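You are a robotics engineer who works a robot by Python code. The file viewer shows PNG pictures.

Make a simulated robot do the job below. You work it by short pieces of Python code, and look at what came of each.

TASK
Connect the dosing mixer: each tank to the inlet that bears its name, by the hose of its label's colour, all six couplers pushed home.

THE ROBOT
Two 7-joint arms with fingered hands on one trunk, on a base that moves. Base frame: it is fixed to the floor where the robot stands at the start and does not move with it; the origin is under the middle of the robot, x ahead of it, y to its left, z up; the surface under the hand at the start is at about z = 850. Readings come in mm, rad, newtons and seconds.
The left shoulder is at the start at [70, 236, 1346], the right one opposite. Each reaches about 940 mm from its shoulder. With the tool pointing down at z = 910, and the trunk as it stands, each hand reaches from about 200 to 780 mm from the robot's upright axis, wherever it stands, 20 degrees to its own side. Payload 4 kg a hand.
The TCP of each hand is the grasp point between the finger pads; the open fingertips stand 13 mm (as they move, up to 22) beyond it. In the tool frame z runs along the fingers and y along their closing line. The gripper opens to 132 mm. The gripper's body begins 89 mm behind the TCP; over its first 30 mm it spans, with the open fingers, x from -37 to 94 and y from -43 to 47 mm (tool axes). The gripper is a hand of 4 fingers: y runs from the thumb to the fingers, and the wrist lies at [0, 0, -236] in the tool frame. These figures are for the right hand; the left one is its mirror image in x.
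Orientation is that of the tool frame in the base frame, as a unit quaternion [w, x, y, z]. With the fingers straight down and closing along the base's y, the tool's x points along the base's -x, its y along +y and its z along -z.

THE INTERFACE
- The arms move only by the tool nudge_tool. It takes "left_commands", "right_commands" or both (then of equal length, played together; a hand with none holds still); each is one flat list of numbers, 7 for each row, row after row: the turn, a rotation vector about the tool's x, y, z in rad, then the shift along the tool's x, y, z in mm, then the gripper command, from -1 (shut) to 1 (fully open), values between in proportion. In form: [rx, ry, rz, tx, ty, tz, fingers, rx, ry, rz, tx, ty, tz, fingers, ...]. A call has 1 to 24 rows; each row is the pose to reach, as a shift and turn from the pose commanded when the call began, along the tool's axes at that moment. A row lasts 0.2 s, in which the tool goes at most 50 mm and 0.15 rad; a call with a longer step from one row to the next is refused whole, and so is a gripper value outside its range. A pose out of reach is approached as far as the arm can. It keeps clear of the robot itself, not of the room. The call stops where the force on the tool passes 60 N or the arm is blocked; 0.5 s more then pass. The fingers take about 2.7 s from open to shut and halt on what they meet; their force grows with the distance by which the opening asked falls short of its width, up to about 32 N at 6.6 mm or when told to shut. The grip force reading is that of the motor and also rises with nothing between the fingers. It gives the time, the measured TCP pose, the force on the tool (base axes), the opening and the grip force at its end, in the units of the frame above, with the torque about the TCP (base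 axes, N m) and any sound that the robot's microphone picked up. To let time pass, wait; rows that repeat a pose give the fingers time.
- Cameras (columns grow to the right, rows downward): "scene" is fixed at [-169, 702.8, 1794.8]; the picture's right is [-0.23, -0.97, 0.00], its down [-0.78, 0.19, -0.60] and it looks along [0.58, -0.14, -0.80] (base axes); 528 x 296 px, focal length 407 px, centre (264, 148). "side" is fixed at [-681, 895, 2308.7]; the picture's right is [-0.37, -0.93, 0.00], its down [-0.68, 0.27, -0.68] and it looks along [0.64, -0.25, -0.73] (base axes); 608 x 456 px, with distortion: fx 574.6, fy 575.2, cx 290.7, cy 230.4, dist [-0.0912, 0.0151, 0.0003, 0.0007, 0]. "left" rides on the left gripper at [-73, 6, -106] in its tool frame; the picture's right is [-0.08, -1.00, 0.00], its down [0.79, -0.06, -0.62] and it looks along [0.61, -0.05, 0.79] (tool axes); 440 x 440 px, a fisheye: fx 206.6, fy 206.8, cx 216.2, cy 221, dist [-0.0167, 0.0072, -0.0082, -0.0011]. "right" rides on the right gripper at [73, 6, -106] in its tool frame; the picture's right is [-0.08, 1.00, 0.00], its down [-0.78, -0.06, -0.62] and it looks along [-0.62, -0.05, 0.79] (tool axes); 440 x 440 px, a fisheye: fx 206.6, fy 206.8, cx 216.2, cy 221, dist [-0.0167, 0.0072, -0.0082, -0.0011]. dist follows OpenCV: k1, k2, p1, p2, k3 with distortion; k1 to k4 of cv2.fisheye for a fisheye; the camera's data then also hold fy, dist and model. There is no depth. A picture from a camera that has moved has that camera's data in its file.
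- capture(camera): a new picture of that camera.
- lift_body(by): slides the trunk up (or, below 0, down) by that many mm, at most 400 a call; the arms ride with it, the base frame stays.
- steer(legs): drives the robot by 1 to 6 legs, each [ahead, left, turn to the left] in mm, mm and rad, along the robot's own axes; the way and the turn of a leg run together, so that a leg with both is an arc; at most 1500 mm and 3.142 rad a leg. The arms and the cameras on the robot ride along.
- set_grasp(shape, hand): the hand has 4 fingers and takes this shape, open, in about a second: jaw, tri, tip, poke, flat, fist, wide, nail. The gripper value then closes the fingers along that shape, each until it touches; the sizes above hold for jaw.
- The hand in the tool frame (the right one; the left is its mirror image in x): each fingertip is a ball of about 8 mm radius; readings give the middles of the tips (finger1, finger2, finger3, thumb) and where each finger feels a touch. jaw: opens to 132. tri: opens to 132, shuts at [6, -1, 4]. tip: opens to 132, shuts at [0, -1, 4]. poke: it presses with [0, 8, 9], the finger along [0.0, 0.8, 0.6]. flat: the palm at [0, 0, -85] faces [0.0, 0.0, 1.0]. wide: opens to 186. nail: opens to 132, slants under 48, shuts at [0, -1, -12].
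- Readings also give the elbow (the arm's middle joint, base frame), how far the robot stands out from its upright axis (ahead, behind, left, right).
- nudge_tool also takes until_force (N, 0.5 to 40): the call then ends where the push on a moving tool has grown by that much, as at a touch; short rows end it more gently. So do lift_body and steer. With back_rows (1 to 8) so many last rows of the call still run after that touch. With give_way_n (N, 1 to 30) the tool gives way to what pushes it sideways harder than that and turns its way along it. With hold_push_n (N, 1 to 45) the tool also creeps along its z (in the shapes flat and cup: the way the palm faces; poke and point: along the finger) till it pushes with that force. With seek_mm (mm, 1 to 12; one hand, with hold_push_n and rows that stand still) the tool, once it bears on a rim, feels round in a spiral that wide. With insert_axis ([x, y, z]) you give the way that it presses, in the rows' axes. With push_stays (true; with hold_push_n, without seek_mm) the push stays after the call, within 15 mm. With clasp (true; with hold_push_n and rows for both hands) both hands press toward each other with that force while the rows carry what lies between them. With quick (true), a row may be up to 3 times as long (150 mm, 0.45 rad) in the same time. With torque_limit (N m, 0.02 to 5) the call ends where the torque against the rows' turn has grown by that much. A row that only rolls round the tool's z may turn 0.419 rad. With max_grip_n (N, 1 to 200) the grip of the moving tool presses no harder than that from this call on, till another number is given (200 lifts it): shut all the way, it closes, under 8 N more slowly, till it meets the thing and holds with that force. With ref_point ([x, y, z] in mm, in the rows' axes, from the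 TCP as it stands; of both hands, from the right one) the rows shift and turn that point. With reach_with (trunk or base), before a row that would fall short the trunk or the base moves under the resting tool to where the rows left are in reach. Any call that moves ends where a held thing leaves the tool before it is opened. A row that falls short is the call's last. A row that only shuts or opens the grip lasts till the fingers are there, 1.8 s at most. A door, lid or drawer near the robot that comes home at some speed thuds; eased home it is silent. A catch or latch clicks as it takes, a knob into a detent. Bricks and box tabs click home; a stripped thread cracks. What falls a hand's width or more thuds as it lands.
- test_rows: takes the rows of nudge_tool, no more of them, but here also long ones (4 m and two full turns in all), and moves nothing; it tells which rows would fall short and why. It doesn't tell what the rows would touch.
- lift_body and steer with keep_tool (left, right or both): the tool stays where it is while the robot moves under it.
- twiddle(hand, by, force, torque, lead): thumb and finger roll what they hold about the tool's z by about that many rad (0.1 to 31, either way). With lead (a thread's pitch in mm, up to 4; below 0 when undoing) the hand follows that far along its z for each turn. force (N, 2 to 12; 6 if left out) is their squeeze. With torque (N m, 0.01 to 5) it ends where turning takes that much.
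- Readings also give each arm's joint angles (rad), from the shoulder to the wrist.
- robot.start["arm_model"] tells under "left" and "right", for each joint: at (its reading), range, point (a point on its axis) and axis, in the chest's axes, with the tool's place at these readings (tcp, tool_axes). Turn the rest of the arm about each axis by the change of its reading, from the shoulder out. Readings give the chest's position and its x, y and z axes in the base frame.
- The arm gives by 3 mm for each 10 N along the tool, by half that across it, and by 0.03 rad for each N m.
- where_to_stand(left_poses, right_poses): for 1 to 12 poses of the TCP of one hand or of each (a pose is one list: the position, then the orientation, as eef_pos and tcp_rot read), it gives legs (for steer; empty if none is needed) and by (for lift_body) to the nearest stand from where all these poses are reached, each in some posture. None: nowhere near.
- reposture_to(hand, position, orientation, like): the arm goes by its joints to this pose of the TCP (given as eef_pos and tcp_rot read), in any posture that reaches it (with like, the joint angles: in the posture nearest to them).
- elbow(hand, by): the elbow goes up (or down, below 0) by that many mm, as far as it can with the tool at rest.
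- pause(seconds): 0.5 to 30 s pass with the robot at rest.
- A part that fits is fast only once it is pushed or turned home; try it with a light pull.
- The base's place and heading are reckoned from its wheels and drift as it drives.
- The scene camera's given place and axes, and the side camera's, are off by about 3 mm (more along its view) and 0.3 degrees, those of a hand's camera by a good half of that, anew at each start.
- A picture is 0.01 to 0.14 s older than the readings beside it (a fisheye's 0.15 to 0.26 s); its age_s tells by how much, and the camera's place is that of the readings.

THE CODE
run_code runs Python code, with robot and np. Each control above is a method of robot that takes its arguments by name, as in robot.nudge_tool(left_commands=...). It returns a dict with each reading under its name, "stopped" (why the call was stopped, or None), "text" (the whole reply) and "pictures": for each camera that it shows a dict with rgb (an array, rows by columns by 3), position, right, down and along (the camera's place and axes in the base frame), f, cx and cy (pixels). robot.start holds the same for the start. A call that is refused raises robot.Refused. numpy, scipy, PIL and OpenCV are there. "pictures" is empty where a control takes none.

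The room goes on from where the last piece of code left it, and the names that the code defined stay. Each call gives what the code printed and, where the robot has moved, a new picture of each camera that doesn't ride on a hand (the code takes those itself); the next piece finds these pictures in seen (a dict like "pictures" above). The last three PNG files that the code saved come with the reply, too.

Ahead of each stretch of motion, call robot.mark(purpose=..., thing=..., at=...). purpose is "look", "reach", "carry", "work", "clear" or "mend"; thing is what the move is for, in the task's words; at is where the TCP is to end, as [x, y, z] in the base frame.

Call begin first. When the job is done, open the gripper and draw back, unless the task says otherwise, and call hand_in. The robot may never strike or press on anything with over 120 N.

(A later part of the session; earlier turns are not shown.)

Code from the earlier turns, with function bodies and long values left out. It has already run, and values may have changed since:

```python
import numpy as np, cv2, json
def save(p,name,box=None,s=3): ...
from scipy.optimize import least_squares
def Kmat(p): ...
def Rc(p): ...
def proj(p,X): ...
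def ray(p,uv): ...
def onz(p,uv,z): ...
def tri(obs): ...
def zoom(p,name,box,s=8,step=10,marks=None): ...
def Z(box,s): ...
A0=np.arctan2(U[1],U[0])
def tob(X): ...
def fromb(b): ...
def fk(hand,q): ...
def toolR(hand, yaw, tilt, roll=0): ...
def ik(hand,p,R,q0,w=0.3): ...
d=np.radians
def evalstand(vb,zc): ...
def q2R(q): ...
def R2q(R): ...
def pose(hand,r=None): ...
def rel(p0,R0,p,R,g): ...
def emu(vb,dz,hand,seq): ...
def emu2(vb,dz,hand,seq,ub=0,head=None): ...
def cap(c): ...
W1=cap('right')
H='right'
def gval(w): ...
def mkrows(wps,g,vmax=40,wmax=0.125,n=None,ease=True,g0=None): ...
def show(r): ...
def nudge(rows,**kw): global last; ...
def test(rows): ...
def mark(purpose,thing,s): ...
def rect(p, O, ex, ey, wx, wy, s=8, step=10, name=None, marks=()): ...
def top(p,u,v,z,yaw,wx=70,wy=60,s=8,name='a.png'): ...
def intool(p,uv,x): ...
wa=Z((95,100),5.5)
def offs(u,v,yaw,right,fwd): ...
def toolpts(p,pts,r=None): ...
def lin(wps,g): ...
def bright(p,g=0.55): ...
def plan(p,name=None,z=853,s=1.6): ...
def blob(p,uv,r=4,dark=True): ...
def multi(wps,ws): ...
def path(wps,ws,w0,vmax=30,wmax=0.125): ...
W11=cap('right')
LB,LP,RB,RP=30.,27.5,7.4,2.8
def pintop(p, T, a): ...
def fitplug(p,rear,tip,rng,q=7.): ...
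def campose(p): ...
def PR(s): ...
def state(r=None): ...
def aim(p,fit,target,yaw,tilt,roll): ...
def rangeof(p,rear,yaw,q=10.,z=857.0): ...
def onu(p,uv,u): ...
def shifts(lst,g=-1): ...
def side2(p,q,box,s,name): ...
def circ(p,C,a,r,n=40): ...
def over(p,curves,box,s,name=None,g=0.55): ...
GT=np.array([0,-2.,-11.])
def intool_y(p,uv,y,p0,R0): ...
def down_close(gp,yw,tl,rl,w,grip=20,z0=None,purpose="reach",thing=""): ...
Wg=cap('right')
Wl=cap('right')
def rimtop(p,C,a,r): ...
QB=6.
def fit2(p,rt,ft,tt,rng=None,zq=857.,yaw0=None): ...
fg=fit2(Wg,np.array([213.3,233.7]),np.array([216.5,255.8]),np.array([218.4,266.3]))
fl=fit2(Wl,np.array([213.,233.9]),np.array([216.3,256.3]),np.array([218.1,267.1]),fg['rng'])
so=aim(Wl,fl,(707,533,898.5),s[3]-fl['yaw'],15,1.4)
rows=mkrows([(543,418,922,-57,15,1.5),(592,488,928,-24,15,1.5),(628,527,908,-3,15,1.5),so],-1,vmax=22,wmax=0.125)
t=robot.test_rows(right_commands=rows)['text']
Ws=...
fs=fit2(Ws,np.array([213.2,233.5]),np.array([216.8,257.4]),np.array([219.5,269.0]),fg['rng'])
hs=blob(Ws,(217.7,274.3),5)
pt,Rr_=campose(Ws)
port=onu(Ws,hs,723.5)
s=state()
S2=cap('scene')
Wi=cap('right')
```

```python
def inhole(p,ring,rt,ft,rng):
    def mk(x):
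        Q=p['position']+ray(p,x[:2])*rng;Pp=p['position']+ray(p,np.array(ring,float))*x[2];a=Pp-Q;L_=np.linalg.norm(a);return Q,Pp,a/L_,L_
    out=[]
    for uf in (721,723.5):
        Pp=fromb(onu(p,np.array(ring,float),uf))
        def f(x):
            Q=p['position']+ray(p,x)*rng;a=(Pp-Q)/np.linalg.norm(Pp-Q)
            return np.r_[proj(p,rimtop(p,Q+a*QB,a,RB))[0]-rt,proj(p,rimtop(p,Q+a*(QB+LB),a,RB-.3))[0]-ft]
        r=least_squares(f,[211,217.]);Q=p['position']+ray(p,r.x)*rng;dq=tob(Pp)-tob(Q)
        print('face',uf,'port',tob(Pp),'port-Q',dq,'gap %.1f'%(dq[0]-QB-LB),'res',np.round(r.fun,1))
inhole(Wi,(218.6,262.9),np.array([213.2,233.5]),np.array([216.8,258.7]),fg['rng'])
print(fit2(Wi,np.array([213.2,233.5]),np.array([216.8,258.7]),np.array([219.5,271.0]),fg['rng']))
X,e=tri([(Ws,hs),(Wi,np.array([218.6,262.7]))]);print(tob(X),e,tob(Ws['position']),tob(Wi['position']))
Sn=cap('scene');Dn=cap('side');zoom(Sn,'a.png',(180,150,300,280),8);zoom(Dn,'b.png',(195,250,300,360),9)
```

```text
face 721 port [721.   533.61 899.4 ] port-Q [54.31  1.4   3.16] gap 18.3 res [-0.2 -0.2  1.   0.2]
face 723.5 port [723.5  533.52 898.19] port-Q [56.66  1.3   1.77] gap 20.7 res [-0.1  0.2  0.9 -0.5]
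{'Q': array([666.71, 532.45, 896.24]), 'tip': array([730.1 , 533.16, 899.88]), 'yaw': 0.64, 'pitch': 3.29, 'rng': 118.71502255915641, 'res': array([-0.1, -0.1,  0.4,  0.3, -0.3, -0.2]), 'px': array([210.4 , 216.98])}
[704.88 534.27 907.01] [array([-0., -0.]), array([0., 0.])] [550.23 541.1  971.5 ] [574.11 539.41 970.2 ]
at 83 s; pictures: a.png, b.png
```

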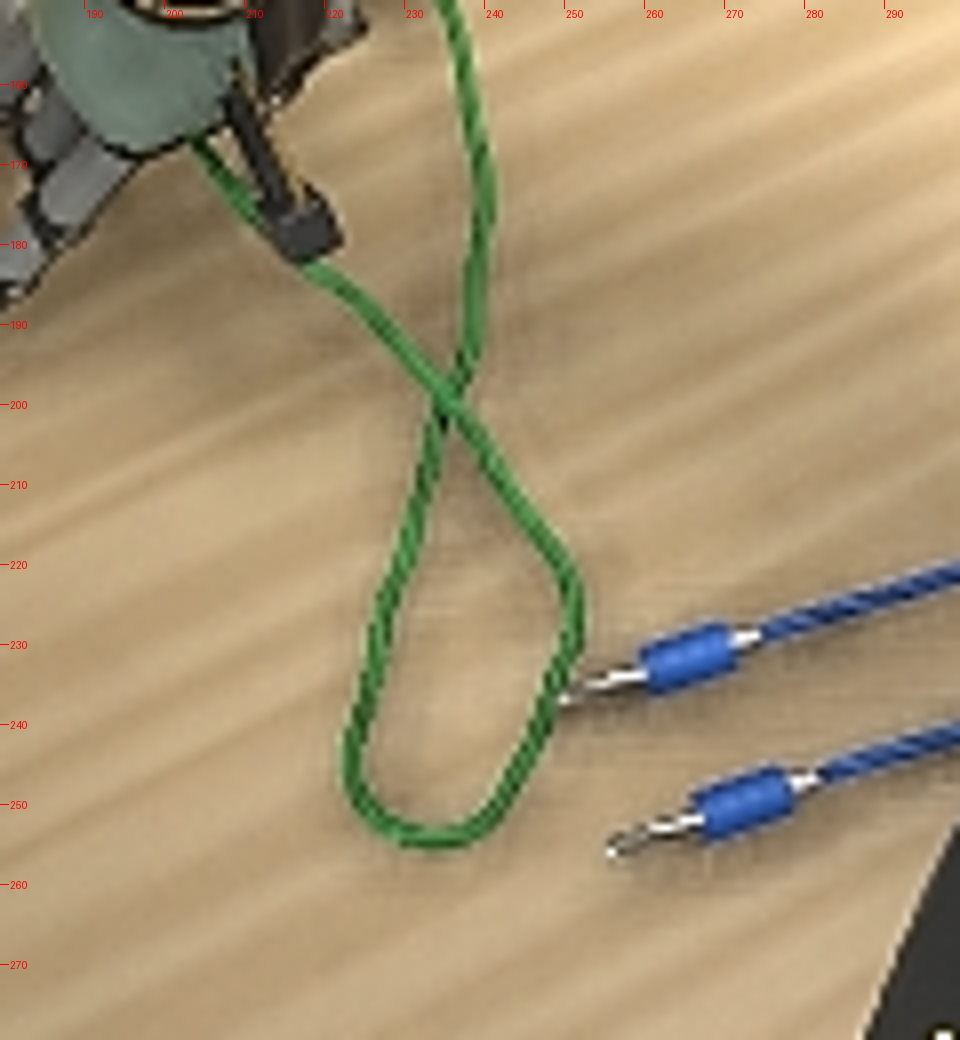

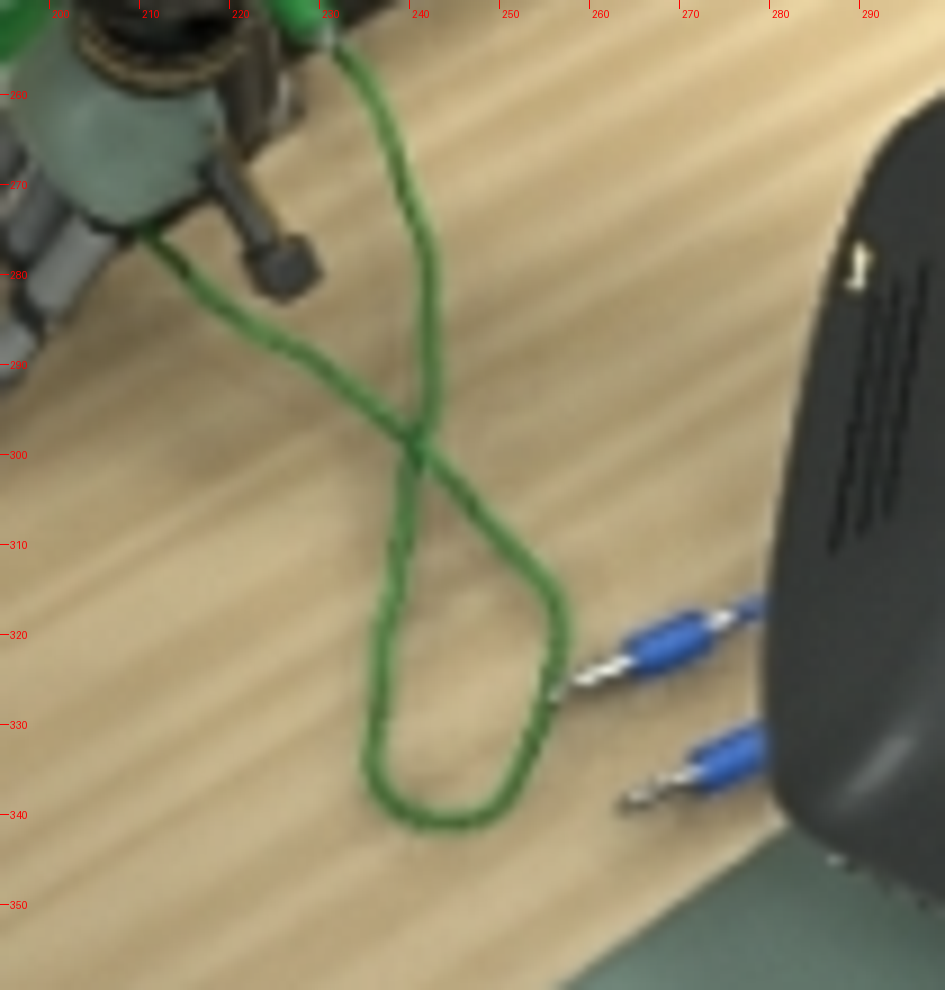

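```python
s=state();mark("work","green hose's second coupler into the SOAP tank",(s[0]+21,s[1]+1.2,s[2]+2.3,s[3],s[4],s[5]))
nudge(shifts([(0.5,1.2,2.3)]+[(x,1.2,2.3) for x in (3,6,9,12,15,18,20,22,24,26,28)]),until_force=18)
Wj=cap('right');zoom(bright(Wj,.7),'b.png',(175,195,260,305),9,5)
side2(S2,cap('scene'),(120,65,250,195),5.5,'c.png')
```

```text
t 85.5 stop stopped in row 12 (right hand): the force on the tool changed by as much as was asked; the commanded pose now lies on the row's line, as far along as the tool got state [688.35 533.66 899.9    0.08  14.64   1.25] F [-0.38 -1.46  0.2 ] T [-0.02, 0.01, 0.01] w 1.5 gf 19.5
    right_fingertips: [[23.5, 86.9, -0.7], [0.2, 5.8, -12.5], [-23.6, 88.4, -0.8], [0.4, -12.0, -13.7]]
    right_touch: [-, [-1.5, 0.8, -9.5], -, [-1.6, -6.1, -11.2]]
    right_joint angles: [1.808, 0.175, -2.194, 1.215, -0.946, 0.197, 1.114]
    right_elbow: [271.4, 462.7, 1295.9]
    right joints allow a turn about the tool's z of: [2.269, -4.363]
    heard: snap
    stopped in row 12 (right hand): the force on the tool changed by as much as was asked; the commanded pose now lies on the row's line, as far along as the tool got
at 86 s; pictures: scene, side, b.png, c.png
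```

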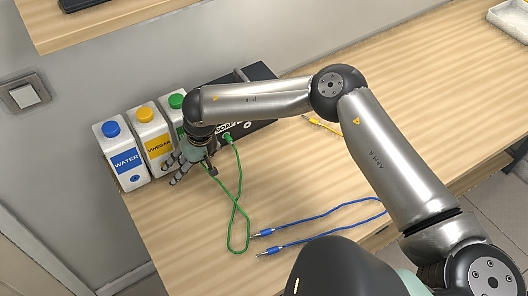

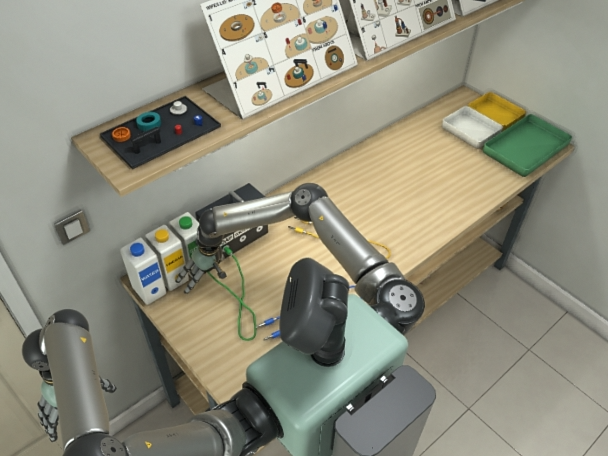

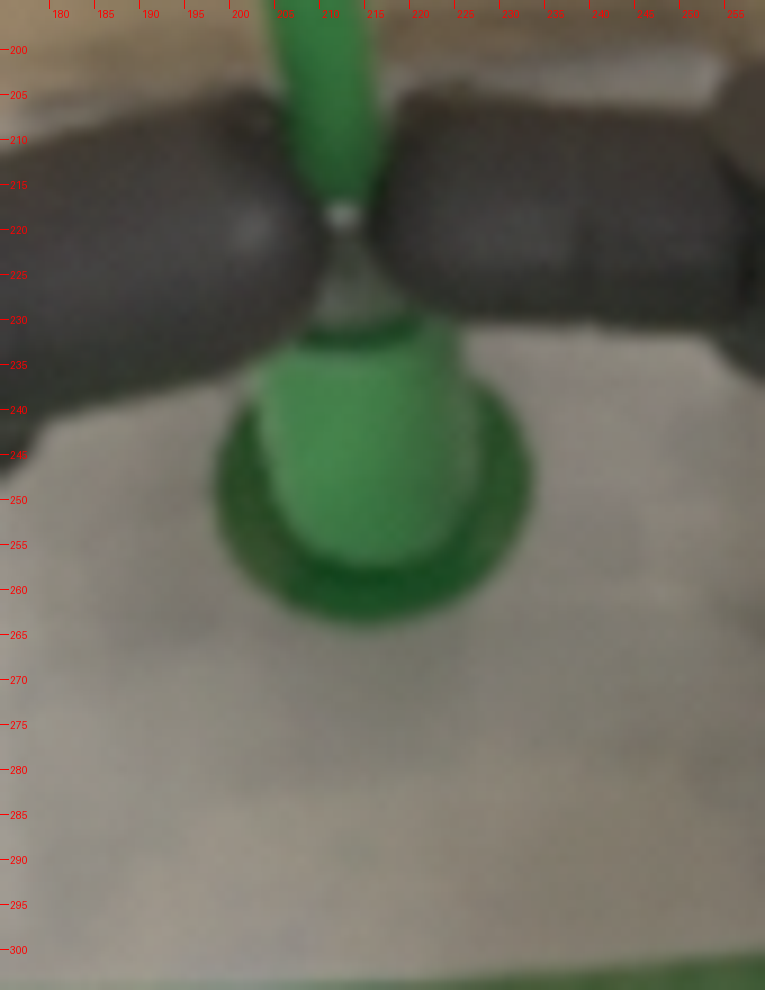

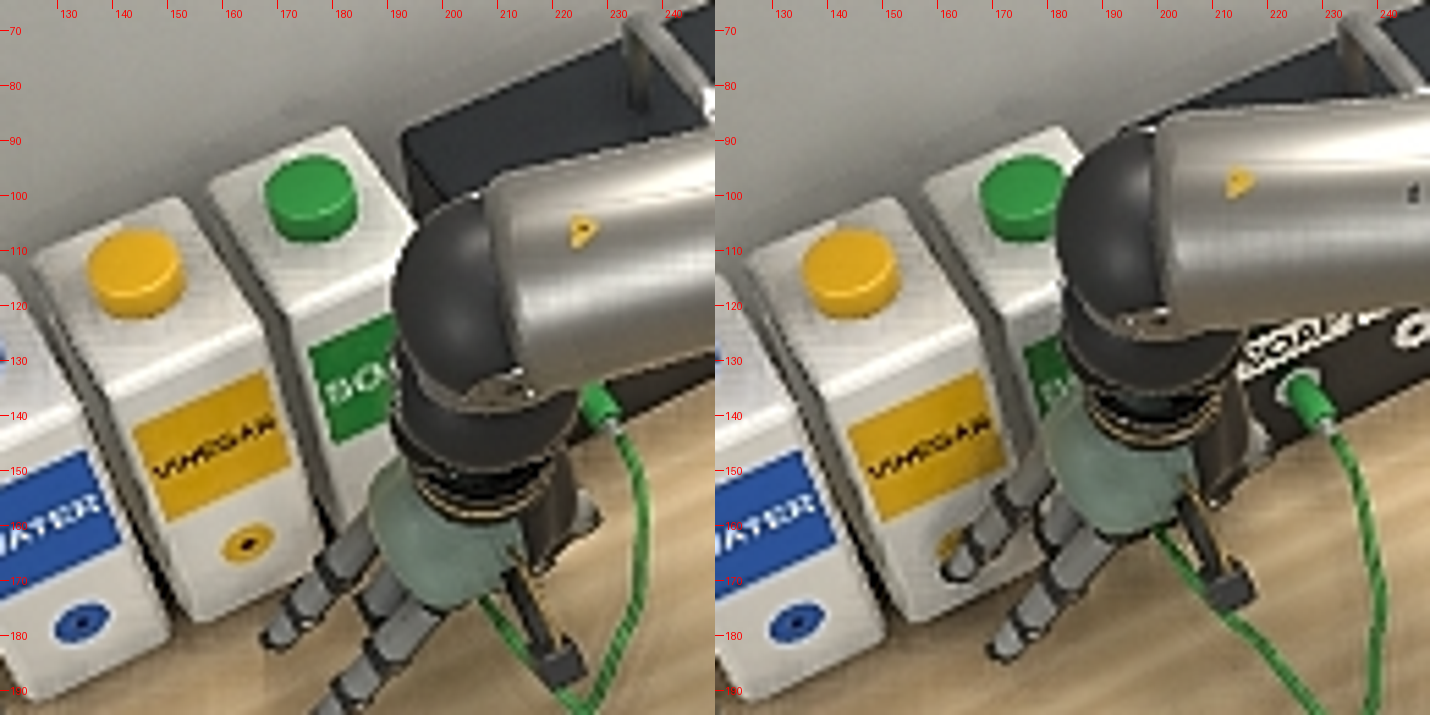

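```python
s=state();mark("work","green hose's second coupler, light pull",(s[0]-1,s[1],s[2],s[3],s[4],s[5]))
r=nudge(shifts([(x,0,0) for x in (-2.8,-2.8,-2.8)]))
Wk=cap('right');side2(bright(Wj,.7),bright(Wk,.7),(185,200,250,280),9,'b.png')
```

```text
t 86.6 stop None state [686.23 533.04 901.98   0.11  14.79   1.45] F [ 5.73 -2.42  1.3 ] T [-0.01, 0.06, 0.04] w 0.0 gf 20.3
    right_mean force: [5.59, 0.47, 1.34]
    right_fingertips: [[22.6, 84.8, 0.8], [-0.4, 6.2, -11.0], [-22.8, 84.5, 0.6], [-0.4, -12.4, -12.4]]
    right_touch: [-, [-0.3, 0.5, -7.7], -, [-0.9, -6.4, -10.2]]
    right_joint angles: [1.812, 0.178, -2.19, 1.225, -0.948, 0.192, 1.117]
    right_elbow: [270.0, 459.0, 1298.4]
    right joints allow a turn about the tool's z of: [2.269, -4.363]
at 87 s; pictures: scene, side, b.png
```

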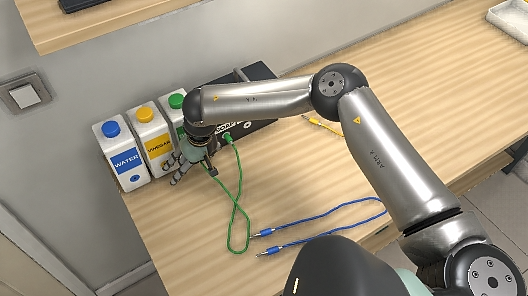

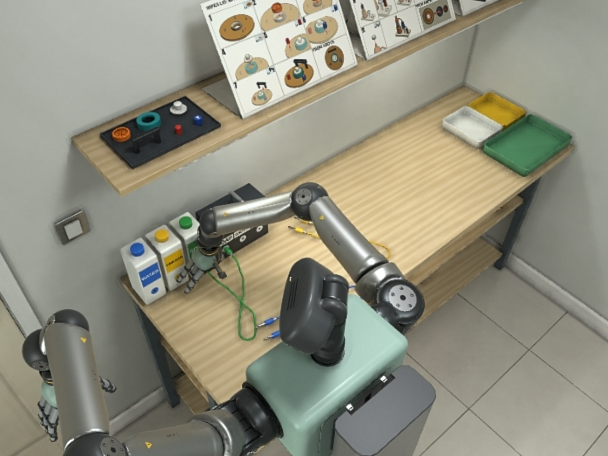

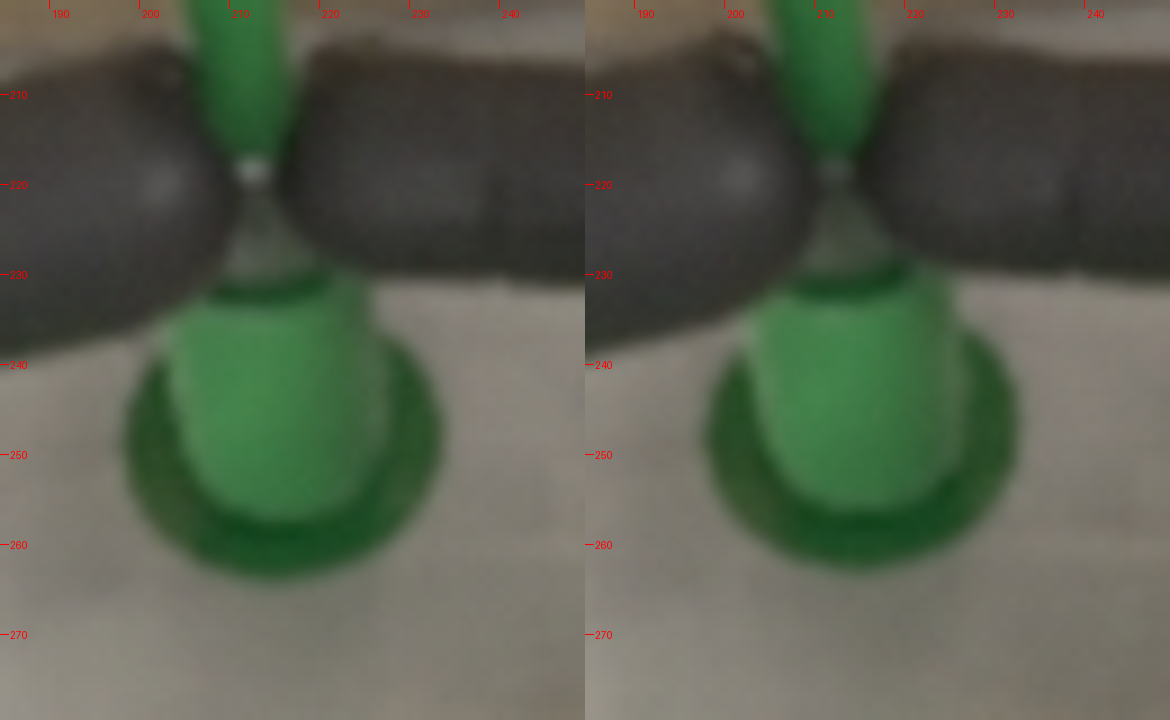

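```python
def release_to(wps,w,thing0,thing1,vmax=26):
    s=state();mark("clear",thing0,wps[0])
    nudge([0,0,0,0,0,0,gval(w)])
    rows=mkrows(wps,gval(w),vmax=vmax,wmax=0.135);print(len(rows)//7)
    t=robot.test_rows(right_commands=rows)['text'];print(t)
    if 'every row' not in t: return None
    mark("reach",thing1,wps[-1]);nudge(rows)
    Wh=cap('right');s=state();top(Wh,s[0],s[1],856.8,s[3],70,80,6,name='a.png');save(bright(Wh,.7),'b.png',None,2)
    Gc=tob(campose(Wh)[0]+campose(Wh)[1]@GT);a=np.array([np.cos(d(s[3])),np.sin(d(s[3]))]);dd=(Gc-s[:3])[:2]
    print('camera-based G: right %.1f fwd %.1f dz %.1f'%(dd@[a[1],-a[0]],dd@a,Gc[2]-s[2]));return Wh
hov=(424,458,884,77,15,1.7)
Wh=release_to([(676,533,926,2,15,1.5),(560,500,945,36,15,1.5),(442,463,915,72,15,1.7),hov],17,"green hose's second coupler","blue hose's first coupler")
```

```text
t 88.7 stop None state [686.2  533.19 902.29   0.21  14.66   1.35] F [ 1.04  0.29 -1.5 ] T [-0.02, 0.0, 0.0] w 18.6 gf 0.1
    right_mean force: [0.94, 0.0, -0.02]
    right_fingertips: [[23.5, 103.0, -11.1], [-0.1, 17.1, -10.9], [-23.3, 101.9, -12.0], [-0.3, -20.0, -13.7]]
    right_joint angles: [1.81, 0.175, -2.19, 1.216, -0.949, 0.197, 1.114]
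    right_elbow: [270.9, 463.0, 1295.6]
    right joints allow a turn about the tool's z of: [2.269, -4.363]
15
every row is in reach
right fingertips at the last pose, as now bent (base frame): [[154.0, 536.0, 880.0], [238.0, 566.0, 883.0], [151.0, 580.0, 892.0], [274.0, 569.0, 884.0]]
t 92.2 stop None state [420.42 458.97 882.06  76.9   15.04   1.6 ] F [ 0.63 -0.31 -0.1 ] T [-0.05, 0.02, -0.02] w 17.4 gf 0.1
    right_fingertips: [[23.5, 103.0, -11.1], [-0.2, 15.7, -11.1], [-23.3, 101.9, -12.0], [-0.3, -20.0, -13.7]]
    right_joint angles: [1.897, 0.841, -2.206, 2.185, -0.869, 0.007, -0.077]
    right_elbow: [241.3, 232.7, 1297.6]
    right joints allow a turn about the tool's z of: [3.142, -2.967]
camera-based G: right 1.7 fwd 1.9 dz -0.3
at 92 s; pictures: scene, side, a.png, b.png
```

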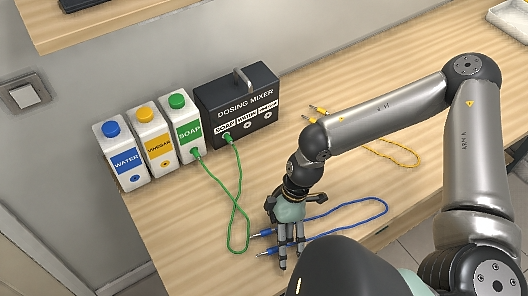

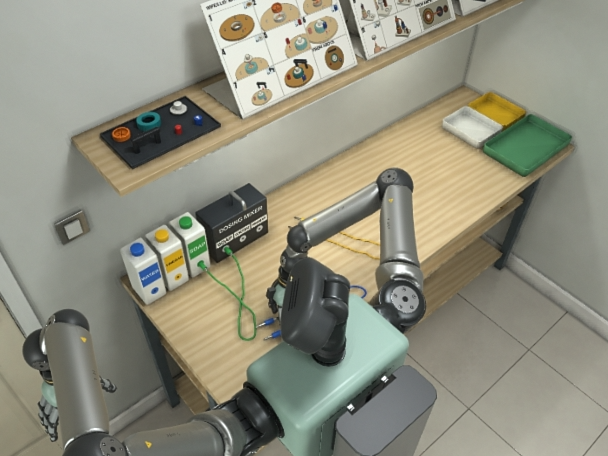

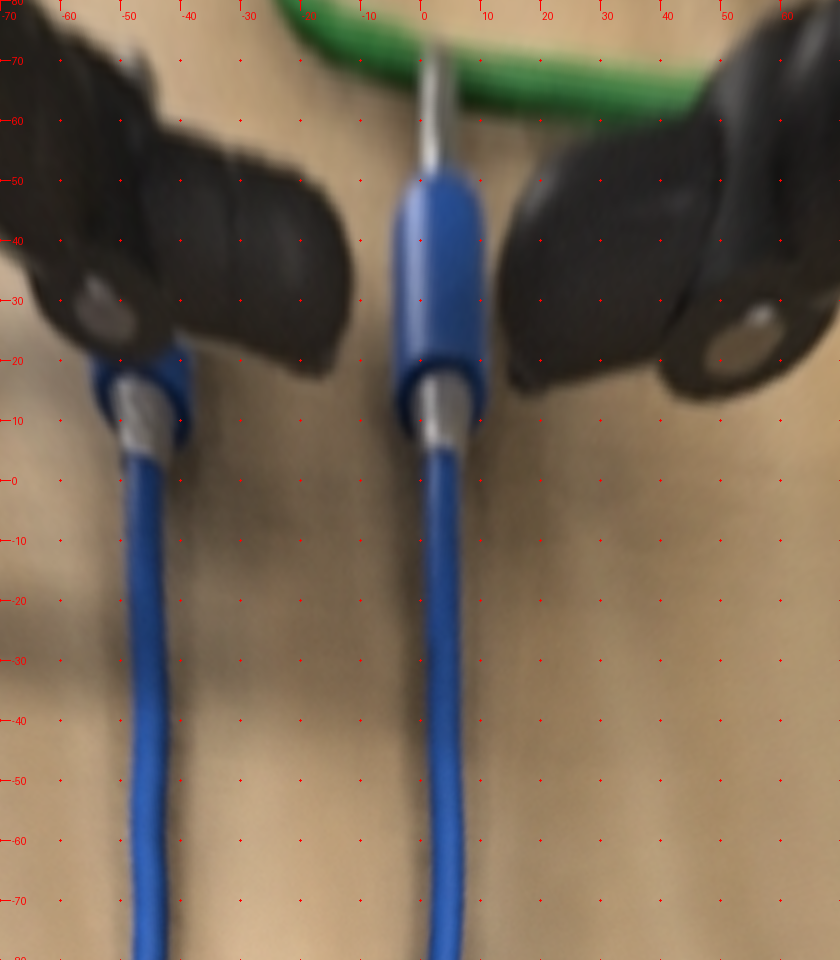

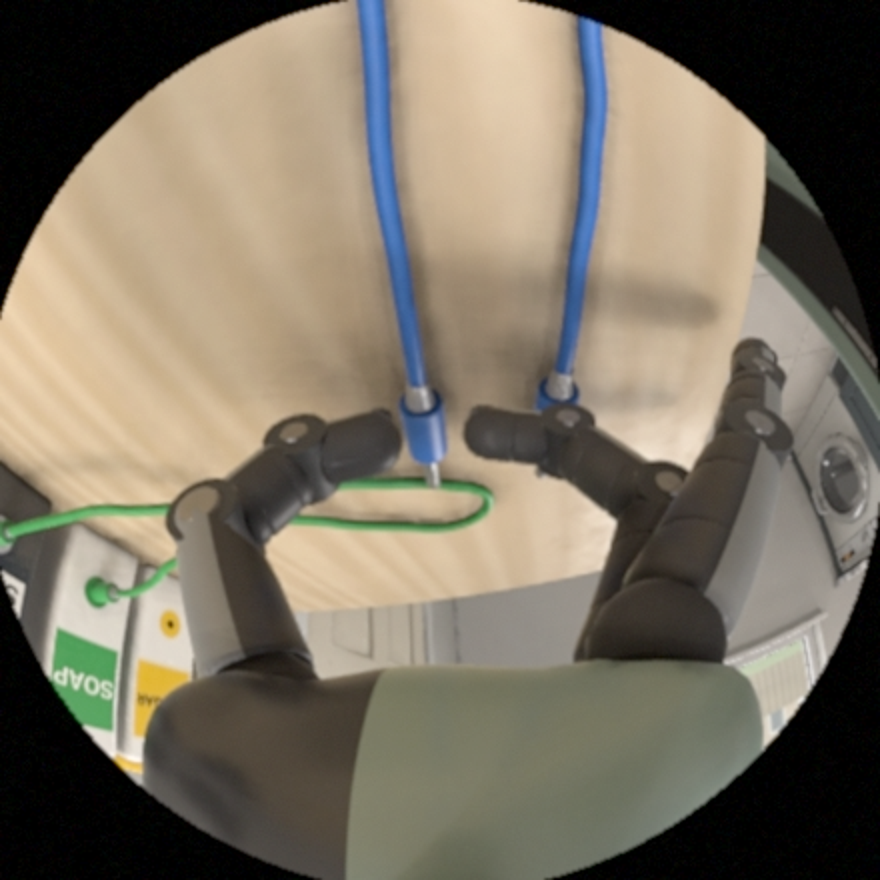

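```python
def grasp(right,fwd,dyaw,thing,w=17,back=5.5,tl=15,rl=2.0):
    # right,fwd: coupler's rear face from the pinch as the camera shows it
    s=state();yw=s[3]+dyaw;rf=offs(s[0],s[1],s[3],right,fwd);g0=offs(rf[0],rf[1],yw,0,-5.5-back);g1=offs(rf[0],rf[1],yw,0,-5.5)
    mark("reach",thing,(g1[0],g1[1],858,yw,tl,rl))
    zs=[z for z in (884,878,873,868,864,861,859,857,855,853) if z<s[2]-2]
    pts=[(g0[0],g0[1],z,yw,tl,rl) if z<870 else (g0[0]+(g1[0]-g0[0])*0,g0[1],z,yw,tl,rl) for z in zs]
    nudge(lin(pts,gval(w)),until_force=4)
    if state()[2]>863: print('stopped high');return None
    a=(back*np.cos(d(yw)),back*np.sin(d(yw)),-1.0)
    if back>0: nudge(shifts([np.array(a)*.5,a],gval(w)))
    nudge([0,0,0,0,0,0,-1]*4,max_grip_n=20,hold_push_n=4.5)
    Wg=cap('right');s=state();top(Wg,s[0],s[1],856.8,s[3],70,80,6,name='a.png');zoom(bright(Wg),'b.png',(175,195,260,280),11,5);return Wg
Wg=grasp(1.6,12.1,0.4,"blue hose's first coupler")
```

```text
t 94.5 stop stopped in row 9 (right hand): the force on the tool changed by as much as was asked; the commanded pose now lies on the row's line, as far along as the tool got state [423.59 458.21 858.45  77.47  14.84   2.27] F [0.16 0.47 1.1 ] T [-0.03, -0.02, 0.02] w 17.2 gf 0.0
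    right_fingertips: [[23.5, 103.0, -11.1], [-0.2, 15.7, -11.1], [-23.3, 101.9, -12.0], [-0.2, -18.3, -12.5]]
    right_touch: [-, -, -, [5.7, -13.4, -4.1]]
    right_joint angles: [1.789, 0.843, -2.15, 2.133, -0.888, -0.023, -0.133]
    right_elbow: [248.7, 237.0, 1272.1]
    right joints allow a turn about the tool's z of: [3.142, -2.967]
    stopped in row 9 (right hand): the force on the tool changed by as much as was asked; the commanded pose now lies on the row's line, as far along as the tool got
t 95.1 stop None state [424.73 463.33 858.96  77.37  14.68   2.13] F [ 0.76 -1.52  4.4 ] T [-0.03, -0.08, 0.01] w 17.3 gf 0.0
    right_fingertips: [[23.5, 103.0, -11.1], [-0.2, 15.7, -11.1], [-23.3, 101.9, -12.0], [0.2, -16.6, -12.7]]
    right_touch: [-, -, -, [6.1, -15.8, -4.0]]
    right_joint angles: [1.782, 0.827, -2.145, 2.129, -0.888, -0.028, -0.12]
    right_elbow: [247.7, 241.7, 1272.5]
    right joints allow a turn about the tool's z of: [3.142, -2.967]
t 96.9 stop None state [423.81 465.37 857.42  77.44  15.02   2.6 ] F [0.19 0.25 4.1 ] T [-0.17, 0.39, 0.0] w 3.0 gf 20.3
    right_mean force: [-0.42, -0.21, 3.72]
    right_fingertips: [[22.8, 100.6, -10.1], [0.6, 8.5, -11.0], [-23.3, 87.3, 0.5], [-0.3, -11.8, -14.8]]
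    right_touch: [[24.8, 99.9, -4.7], [-1.2, 3.0, -11.0], [-21.6, 87.3, 7.1], [0.4, -5.3, -11.1]]
    right_joint angles: [1.78, 0.827, -2.143, 2.126, -0.887, -0.019, -0.122]
    right_elbow: [247.7, 241.7, 1272.5]
    right joints allow a turn about the tool's z of: [3.142, -2.967]
at 97 s; pictures: scene, side, a.png, b.png
```

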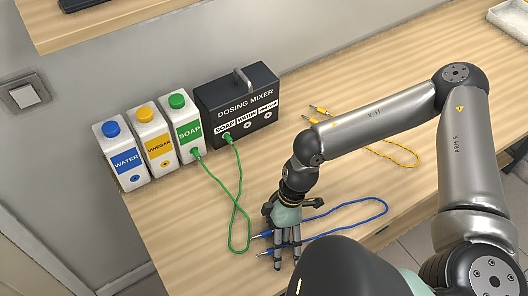

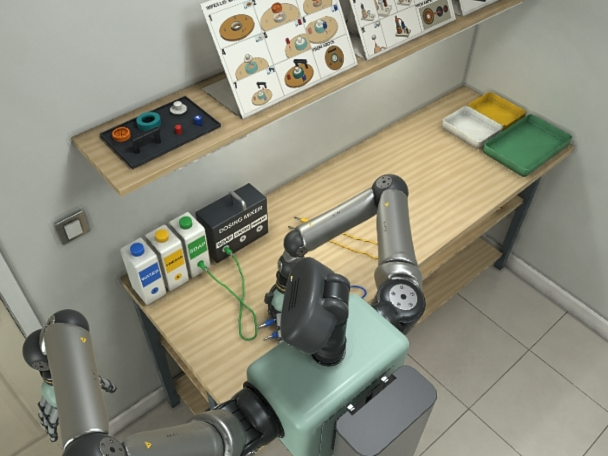

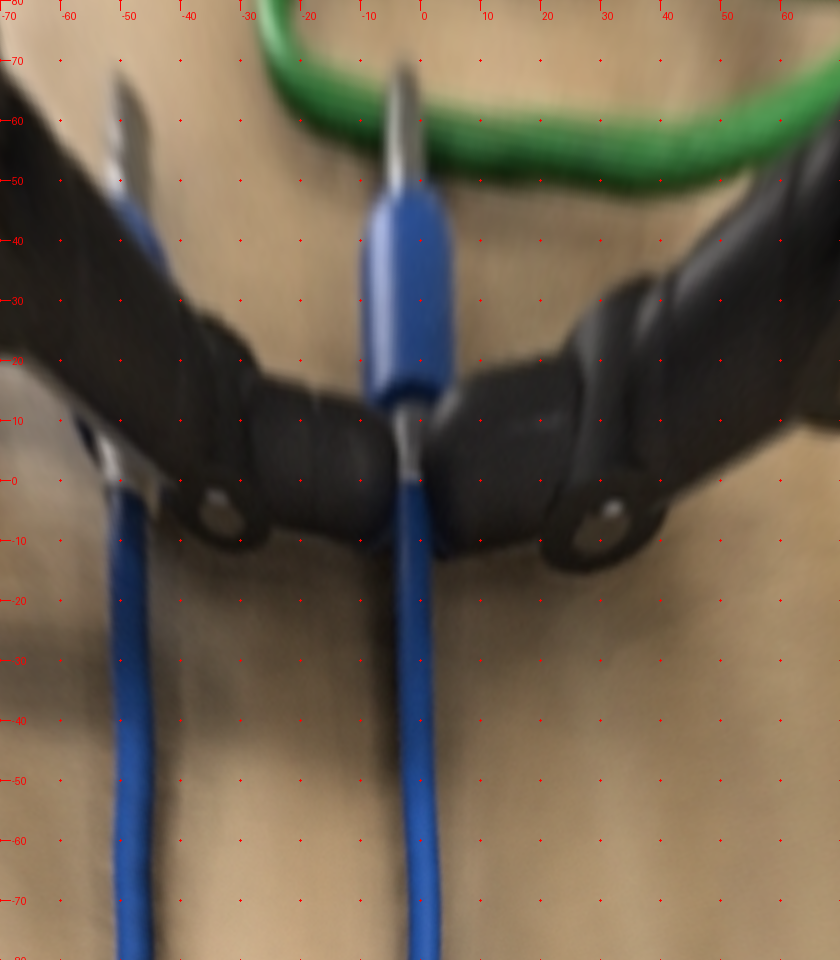

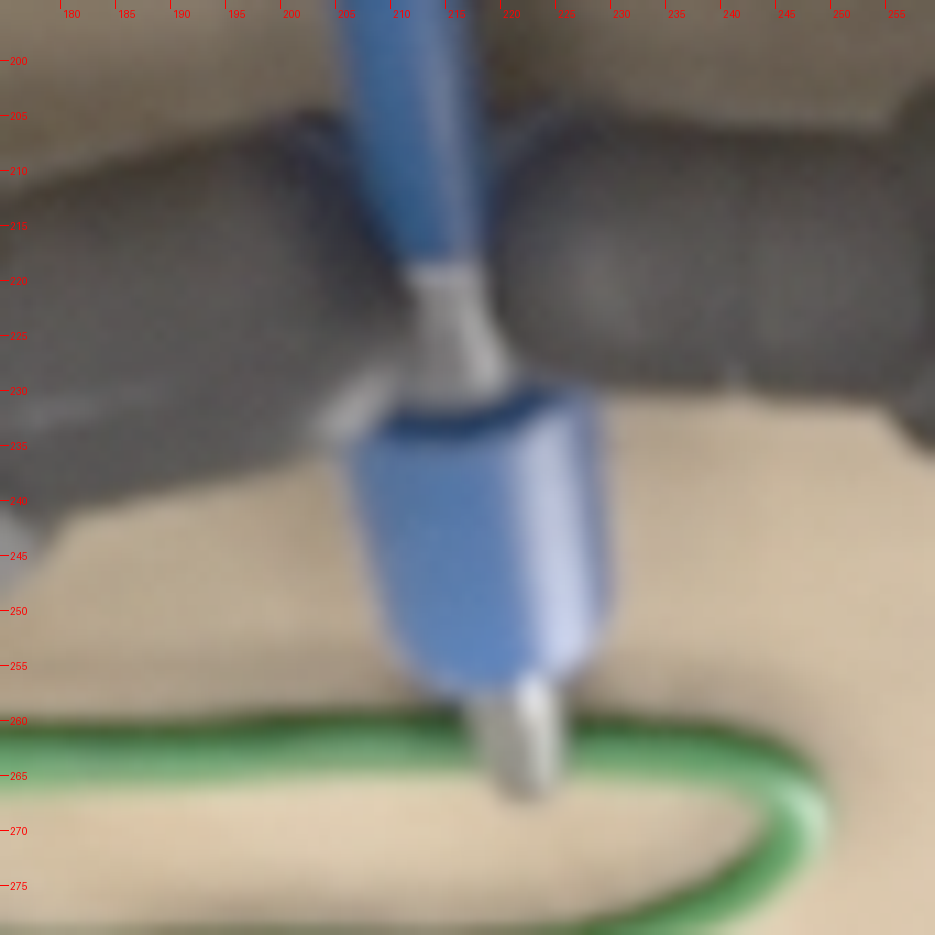

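```python
def aim2(p,fit,target,tilt,roll):
    # hand pose that puts the pin's tip at target with the coupler heading along +u
    pt,R=campose(p);ax=R.T@(fromb(fit['tip'])-fromb(fit['Q']));ax/=np.linalg.norm(ax)
    def f(x):
        b=tob(toolR(H,A0+d(x[0]),d(tilt),d(roll))@ax);return [b[1]]
    yw=least_squares(f,[0.]).x[0];b=tob(toolR(H,A0+d(yw),d(tilt),d(roll))@ax);print('coupler pitch there %.1f'%np.degrees(np.arcsin(b[2])))
    return aim(p,fit,target,yw,tilt,roll)
def carry(wps,thing,vmax=26):
    rows=mkrows(wps,-1,vmax=vmax,wmax=0.13);print(len(rows)//7)
    t=robot.test_rows(right_commands=rows)['text'];print(t)
    if 'every row' not in t: return None
    mark("carry",thing,wps[-1]);nudge(rows)
    Ws=cap('right');zoom(bright(Ws,.7),'b.png',(180,205,255,300),11,5);save(bright(Ws,.8),'a.png',None,2);return Ws
fg=fit2(Wg,np.array([215.8,234.7]),np.array([219.8,258.0]),np.array([222.4,267.7]));print(fg)
so=aim2(Wg,fg,(707,363,899),14.5,25);print(so);s=state()
Ws=carry([(s[0],s[1]-2,878,s[3],15,2.5),(478,425,912,56,15,7),(570,378,922,20,15,18),(625,364,905,3,14.5,24),so],"blue hose's first coupler to the WATER inlet")
```

```text
{'Q': array([423.37, 464.82, 856.9 ]), 'tip': array([435.38, 527.17, 857.24]), 'yaw': 79.1, 'pitch': 0.31, 'rng': 119.12240871803861, 'res': array([-0.1,  0.1,  0.4, -0.2, -0.3,  0.1,  0. ]), 'px': array([212.55, 218.6 ])}
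coupler pitch there 0.6
(644.5667920203975, 362.8281149912647, 898.1280407240362, -1.5637093961160589, 14.5, 25.0)
15
every row is in reach
right fingertips at the last pose, as now bent (base frame): [[450.0, 631.0, 937.0], [496.0, 555.0, 904.0], [499.0, 633.0, 933.0], [501.0, 536.0, 898.0]]
t 100.5 stop None state [645.93 360.47 900.09  -1.43  15.14  24.86] F [-0.12 -1.01 -0.8 ] T [0.0, 0.0, 0.01] w 1.8 gf 9.2
    right_fingertips: [[22.4, 82.9, 1.9], [-1.0, 7.6, -9.7], [-23.3, 88.4, -1.3], [0.3, -12.2, -12.6]]
    right_touch: [-, [-0.8, 2.5, -9.7], -, [0.2, -5.4, -10.6]]
    right_joint angles: [1.653, 0.887, -1.925, 1.475, -0.803, 0.251, 0.756]
    right_elbow: [245.4, 226.7, 1243.7]
    right joints allow a turn about the tool's z of: [2.443, -4.014]
at 101 s; pictures: scene, side, b.png, a.png
```

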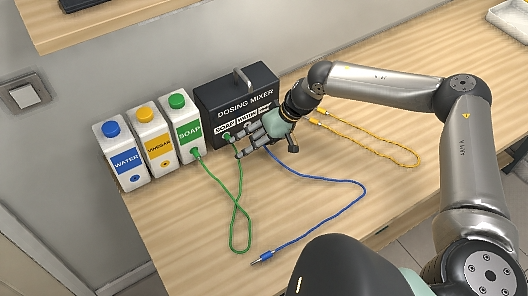

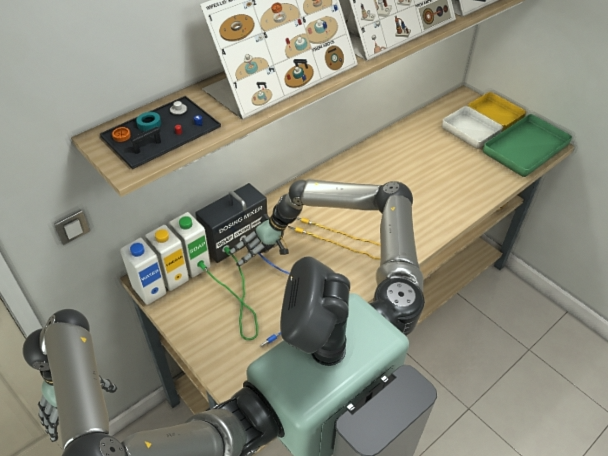

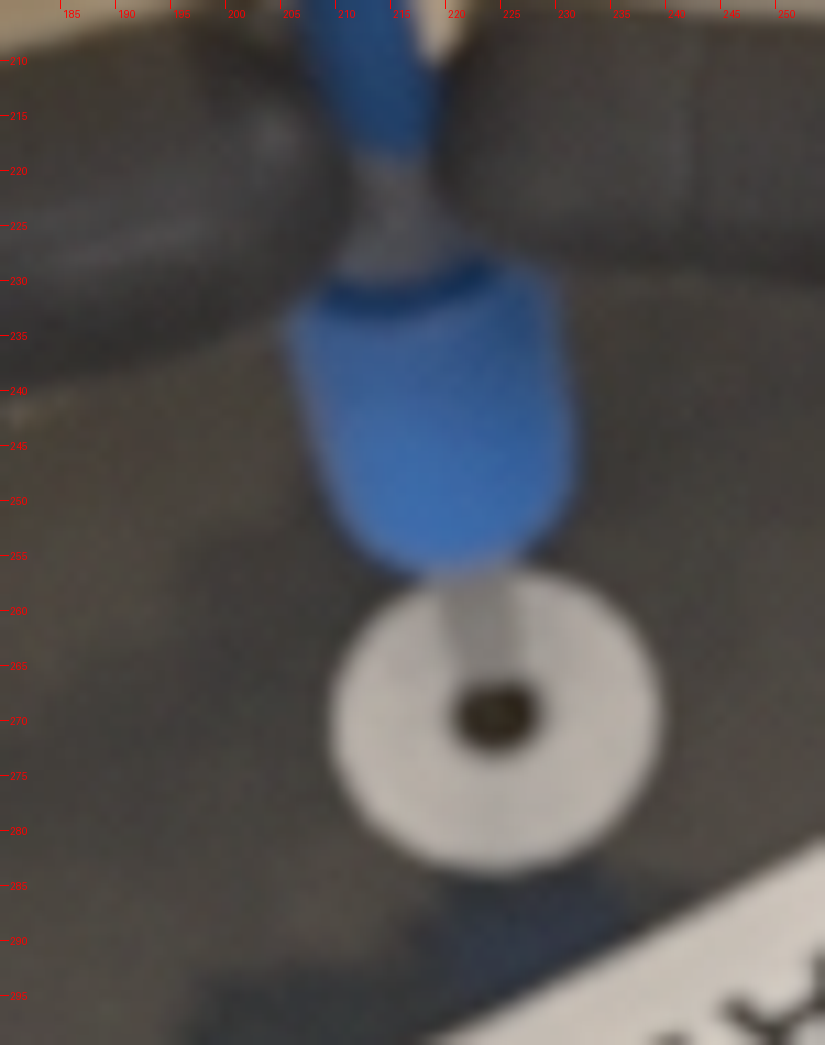

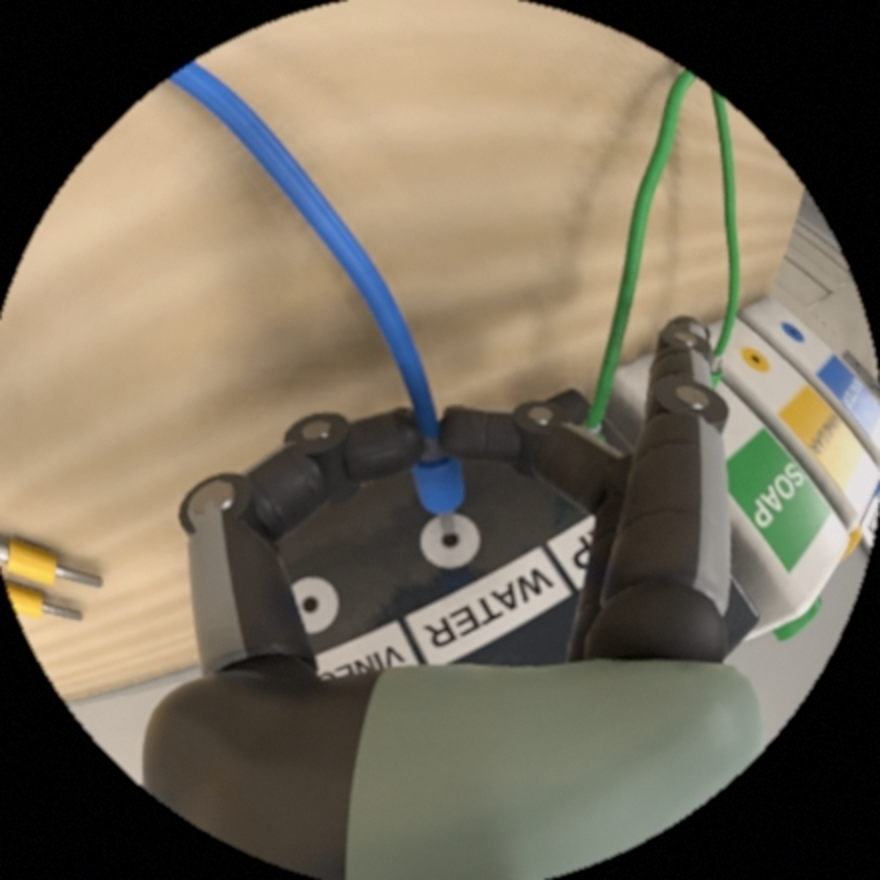

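```python
def offset(Ws,rt,ft,tt,hole,rng,face=723.5):
    fs=fit2(Ws,np.array(rt),np.array(ft),np.array(tt),rng);print(fs)
    port=onu(Ws,np.array(hole,float),face);print('port',port,'port-tip',port-fs['tip'],'port-Q',port-fs['Q'])
    over(Ws,[(circ(Ws,port,(1,0,0),13.4),(255,0,0)),(circ(Ws,fs['tip'],(1,0,0),2.8,16),(255,255,0))],(195,240,250,295),14,'a.png',.7)
    return port-fs['tip'],port-fs['Q']
dt,dq=offset(Ws,(216,233.7),(221,257),(224.2,266.7),(224.6,269.7),fg['rng'])
```

```text
{'Q': array([644.93, 361.01, 899.6 ]), 'tip': array([708.39, 362.38, 901.37]), 'yaw': 1.24, 'pitch': 1.6, 'rng': 119.12240871803861, 'res': array([-0.1,  0.1,  0.4, -0.3, -0.3,  0.2]), 'px': array([212.  , 217.76])}
port [723.5  363.1  900.34] port-tip [15.11  0.72 -1.03] port-Q [78.57  2.1   0.74]
at 101 s; pictures: a.png
```

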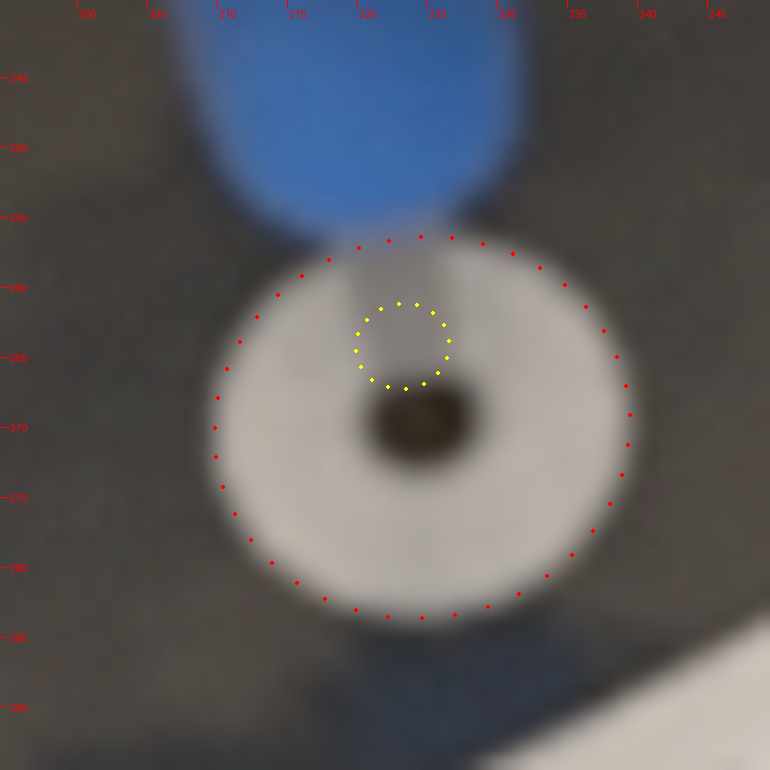

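```python
def feed(dt,dq,thing,f=6):
    s=state();x0=dt[0];mark("work",thing,(s[0]+x0+27.5,s[1]+dq[1],s[2]+dq[2],s[3],s[4],s[5]))
    xs=[x0*.35,x0*.7,x0-1.5,x0+1,x0+3.5,x0+6,x0+9,x0+12,x0+16,x0+20,x0+24,x0+27];L_=[]
    for x in xs:
        k=np.clip((x-x0-2)/8,0,1);o=np.array(dt[1:])*(1-k)+np.array(dq[1:])*k;L_.append((x,o[0],o[1]))
    r=nudge(shifts(L_),until_force=f);print('advanced %.1f, inserted about %.1f'%(state()[0]-s[0],state()[0]-s[0]-x0))
    Wi=cap('right');zoom(bright(Wi,.7),'b.png',(180,205,255,300),11,5);return Wi
Wi=feed((15.1,0.4,-0.3),(0,1.8,1.4),"blue hose's first coupler into the WATER inlet")
```

```text
t 103.2 stop stopped in row 11 (right hand): the force on the tool changed by as much as was asked; the commanded pose now lies on the row's line, as far along as the tool got state [677.68 362.21 900.61  -1.45  15.12  24.75] F [ 0.89 -2.09 -0.7 ] T [0.02, 0.04, 0.0] w 1.6 gf 20.0
    right_fingertips: [[22.3, 84.4, 1.3], [0.4, 8.5, -11.4], [-23.3, 88.4, -1.3], [0.3, -12.2, -12.6]]
    right_touch: [-, [-0.6, 3.3, -10.0], -, [-2.2, -4.7, -10.8]]
    right_joint angles: [1.639, 0.801, -1.93, 1.332, -0.798, 0.309, 0.728]
    right_elbow: [259.5, 256.8, 1247.5]
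    right joints allow a turn about the tool's z of: [2.618, -4.014]
    stopped in row 11 (right hand): the force on the tool changed by as much as was asked; the commanded pose now lies on the row's line, as far along as the tool got
advanced 31.7, inserted about 16.6
at 103 s; pictures: scene, side, b.png
```

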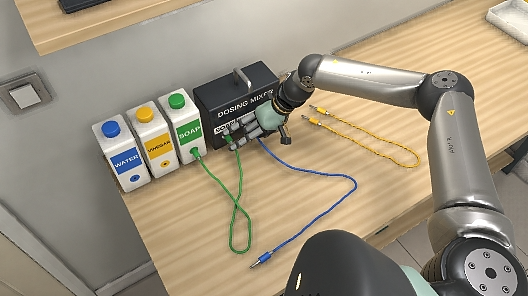

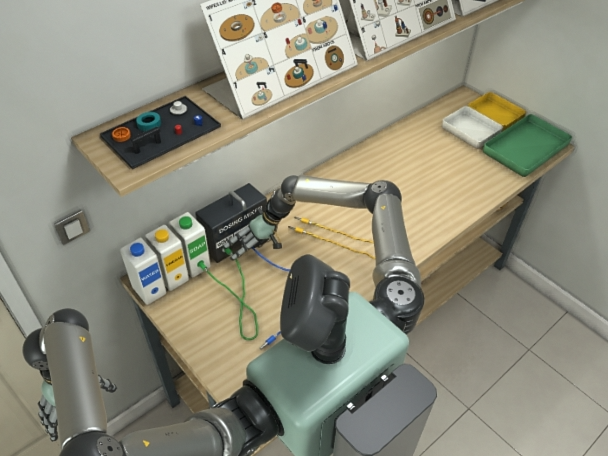

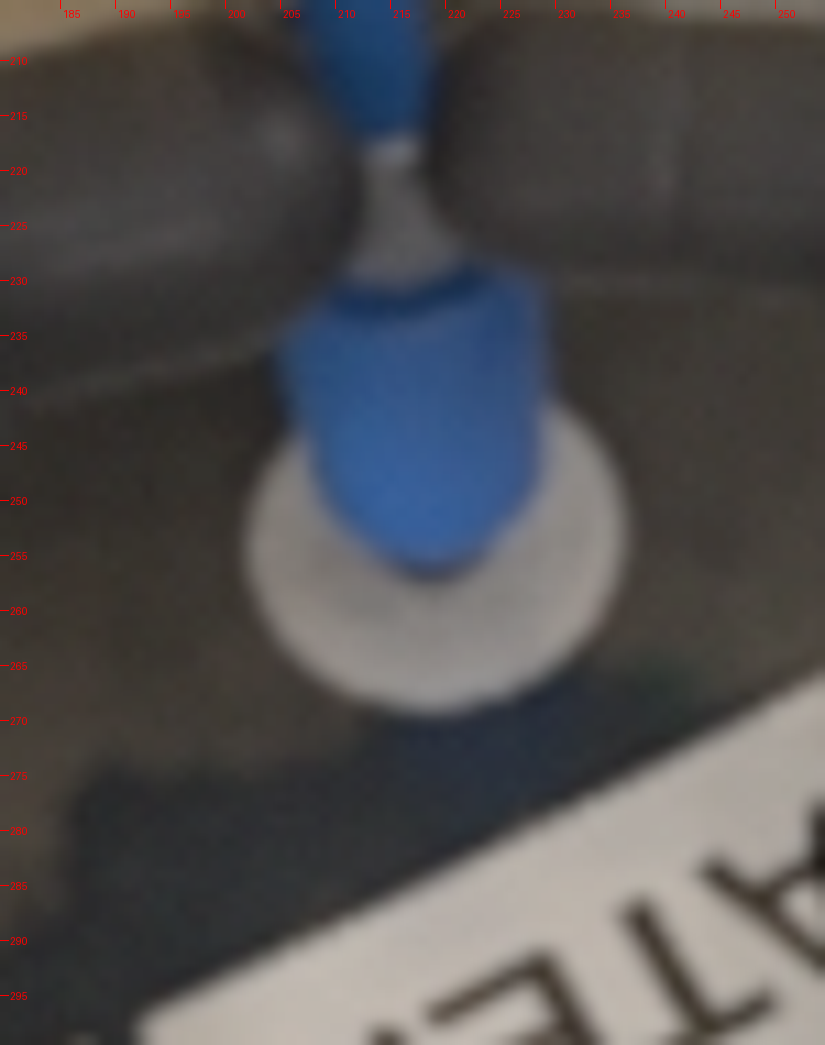

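```python
def home(thing,dv=0,dz=0,rem=11,f=22):
    s=state();mark("work",thing,(s[0]+rem,s[1]+dv,s[2]+dz,s[3],s[4],s[5]))
    r=nudge(shifts([(x,dv,dz) for x in np.arange(2.5,rem+12,2.5)]),until_force=f)
    Wj=cap('right');zoom(bright(Wj,.7),'b.png',(180,205,255,300),11,5);return Wj
Wj=home("blue hose's first coupler into the WATER inlet",dv=-0.4)
```

```text
t 105.3 stop None state [688.49 360.85 899.93  -1.71  14.47  24.84] F [-18.49  -3.05   1.3 ] T [0.04, -0.09, -0.1] w 2.3 gf 19.7
    right_fingertips: [[22.3, 84.4, 1.3], [0.4, 8.5, -11.4], [-23.3, 88.4, -1.3], [-0.4, -10.6, -12.5]]
    right_touch: [-, [0.0, 2.3, -10.2], -, [-3.2, -5.7, -7.7]]
    right_joint angles: [1.625, 0.744, -1.934, 1.229, -0.808, 0.356, 0.703]
    right_elbow: [268.4, 269.4, 1245.2]
    right joints allow a turn about the tool's z of: [2.618, -4.014]
    heard: snap
at 105 s; pictures: scene, side, b.png
```

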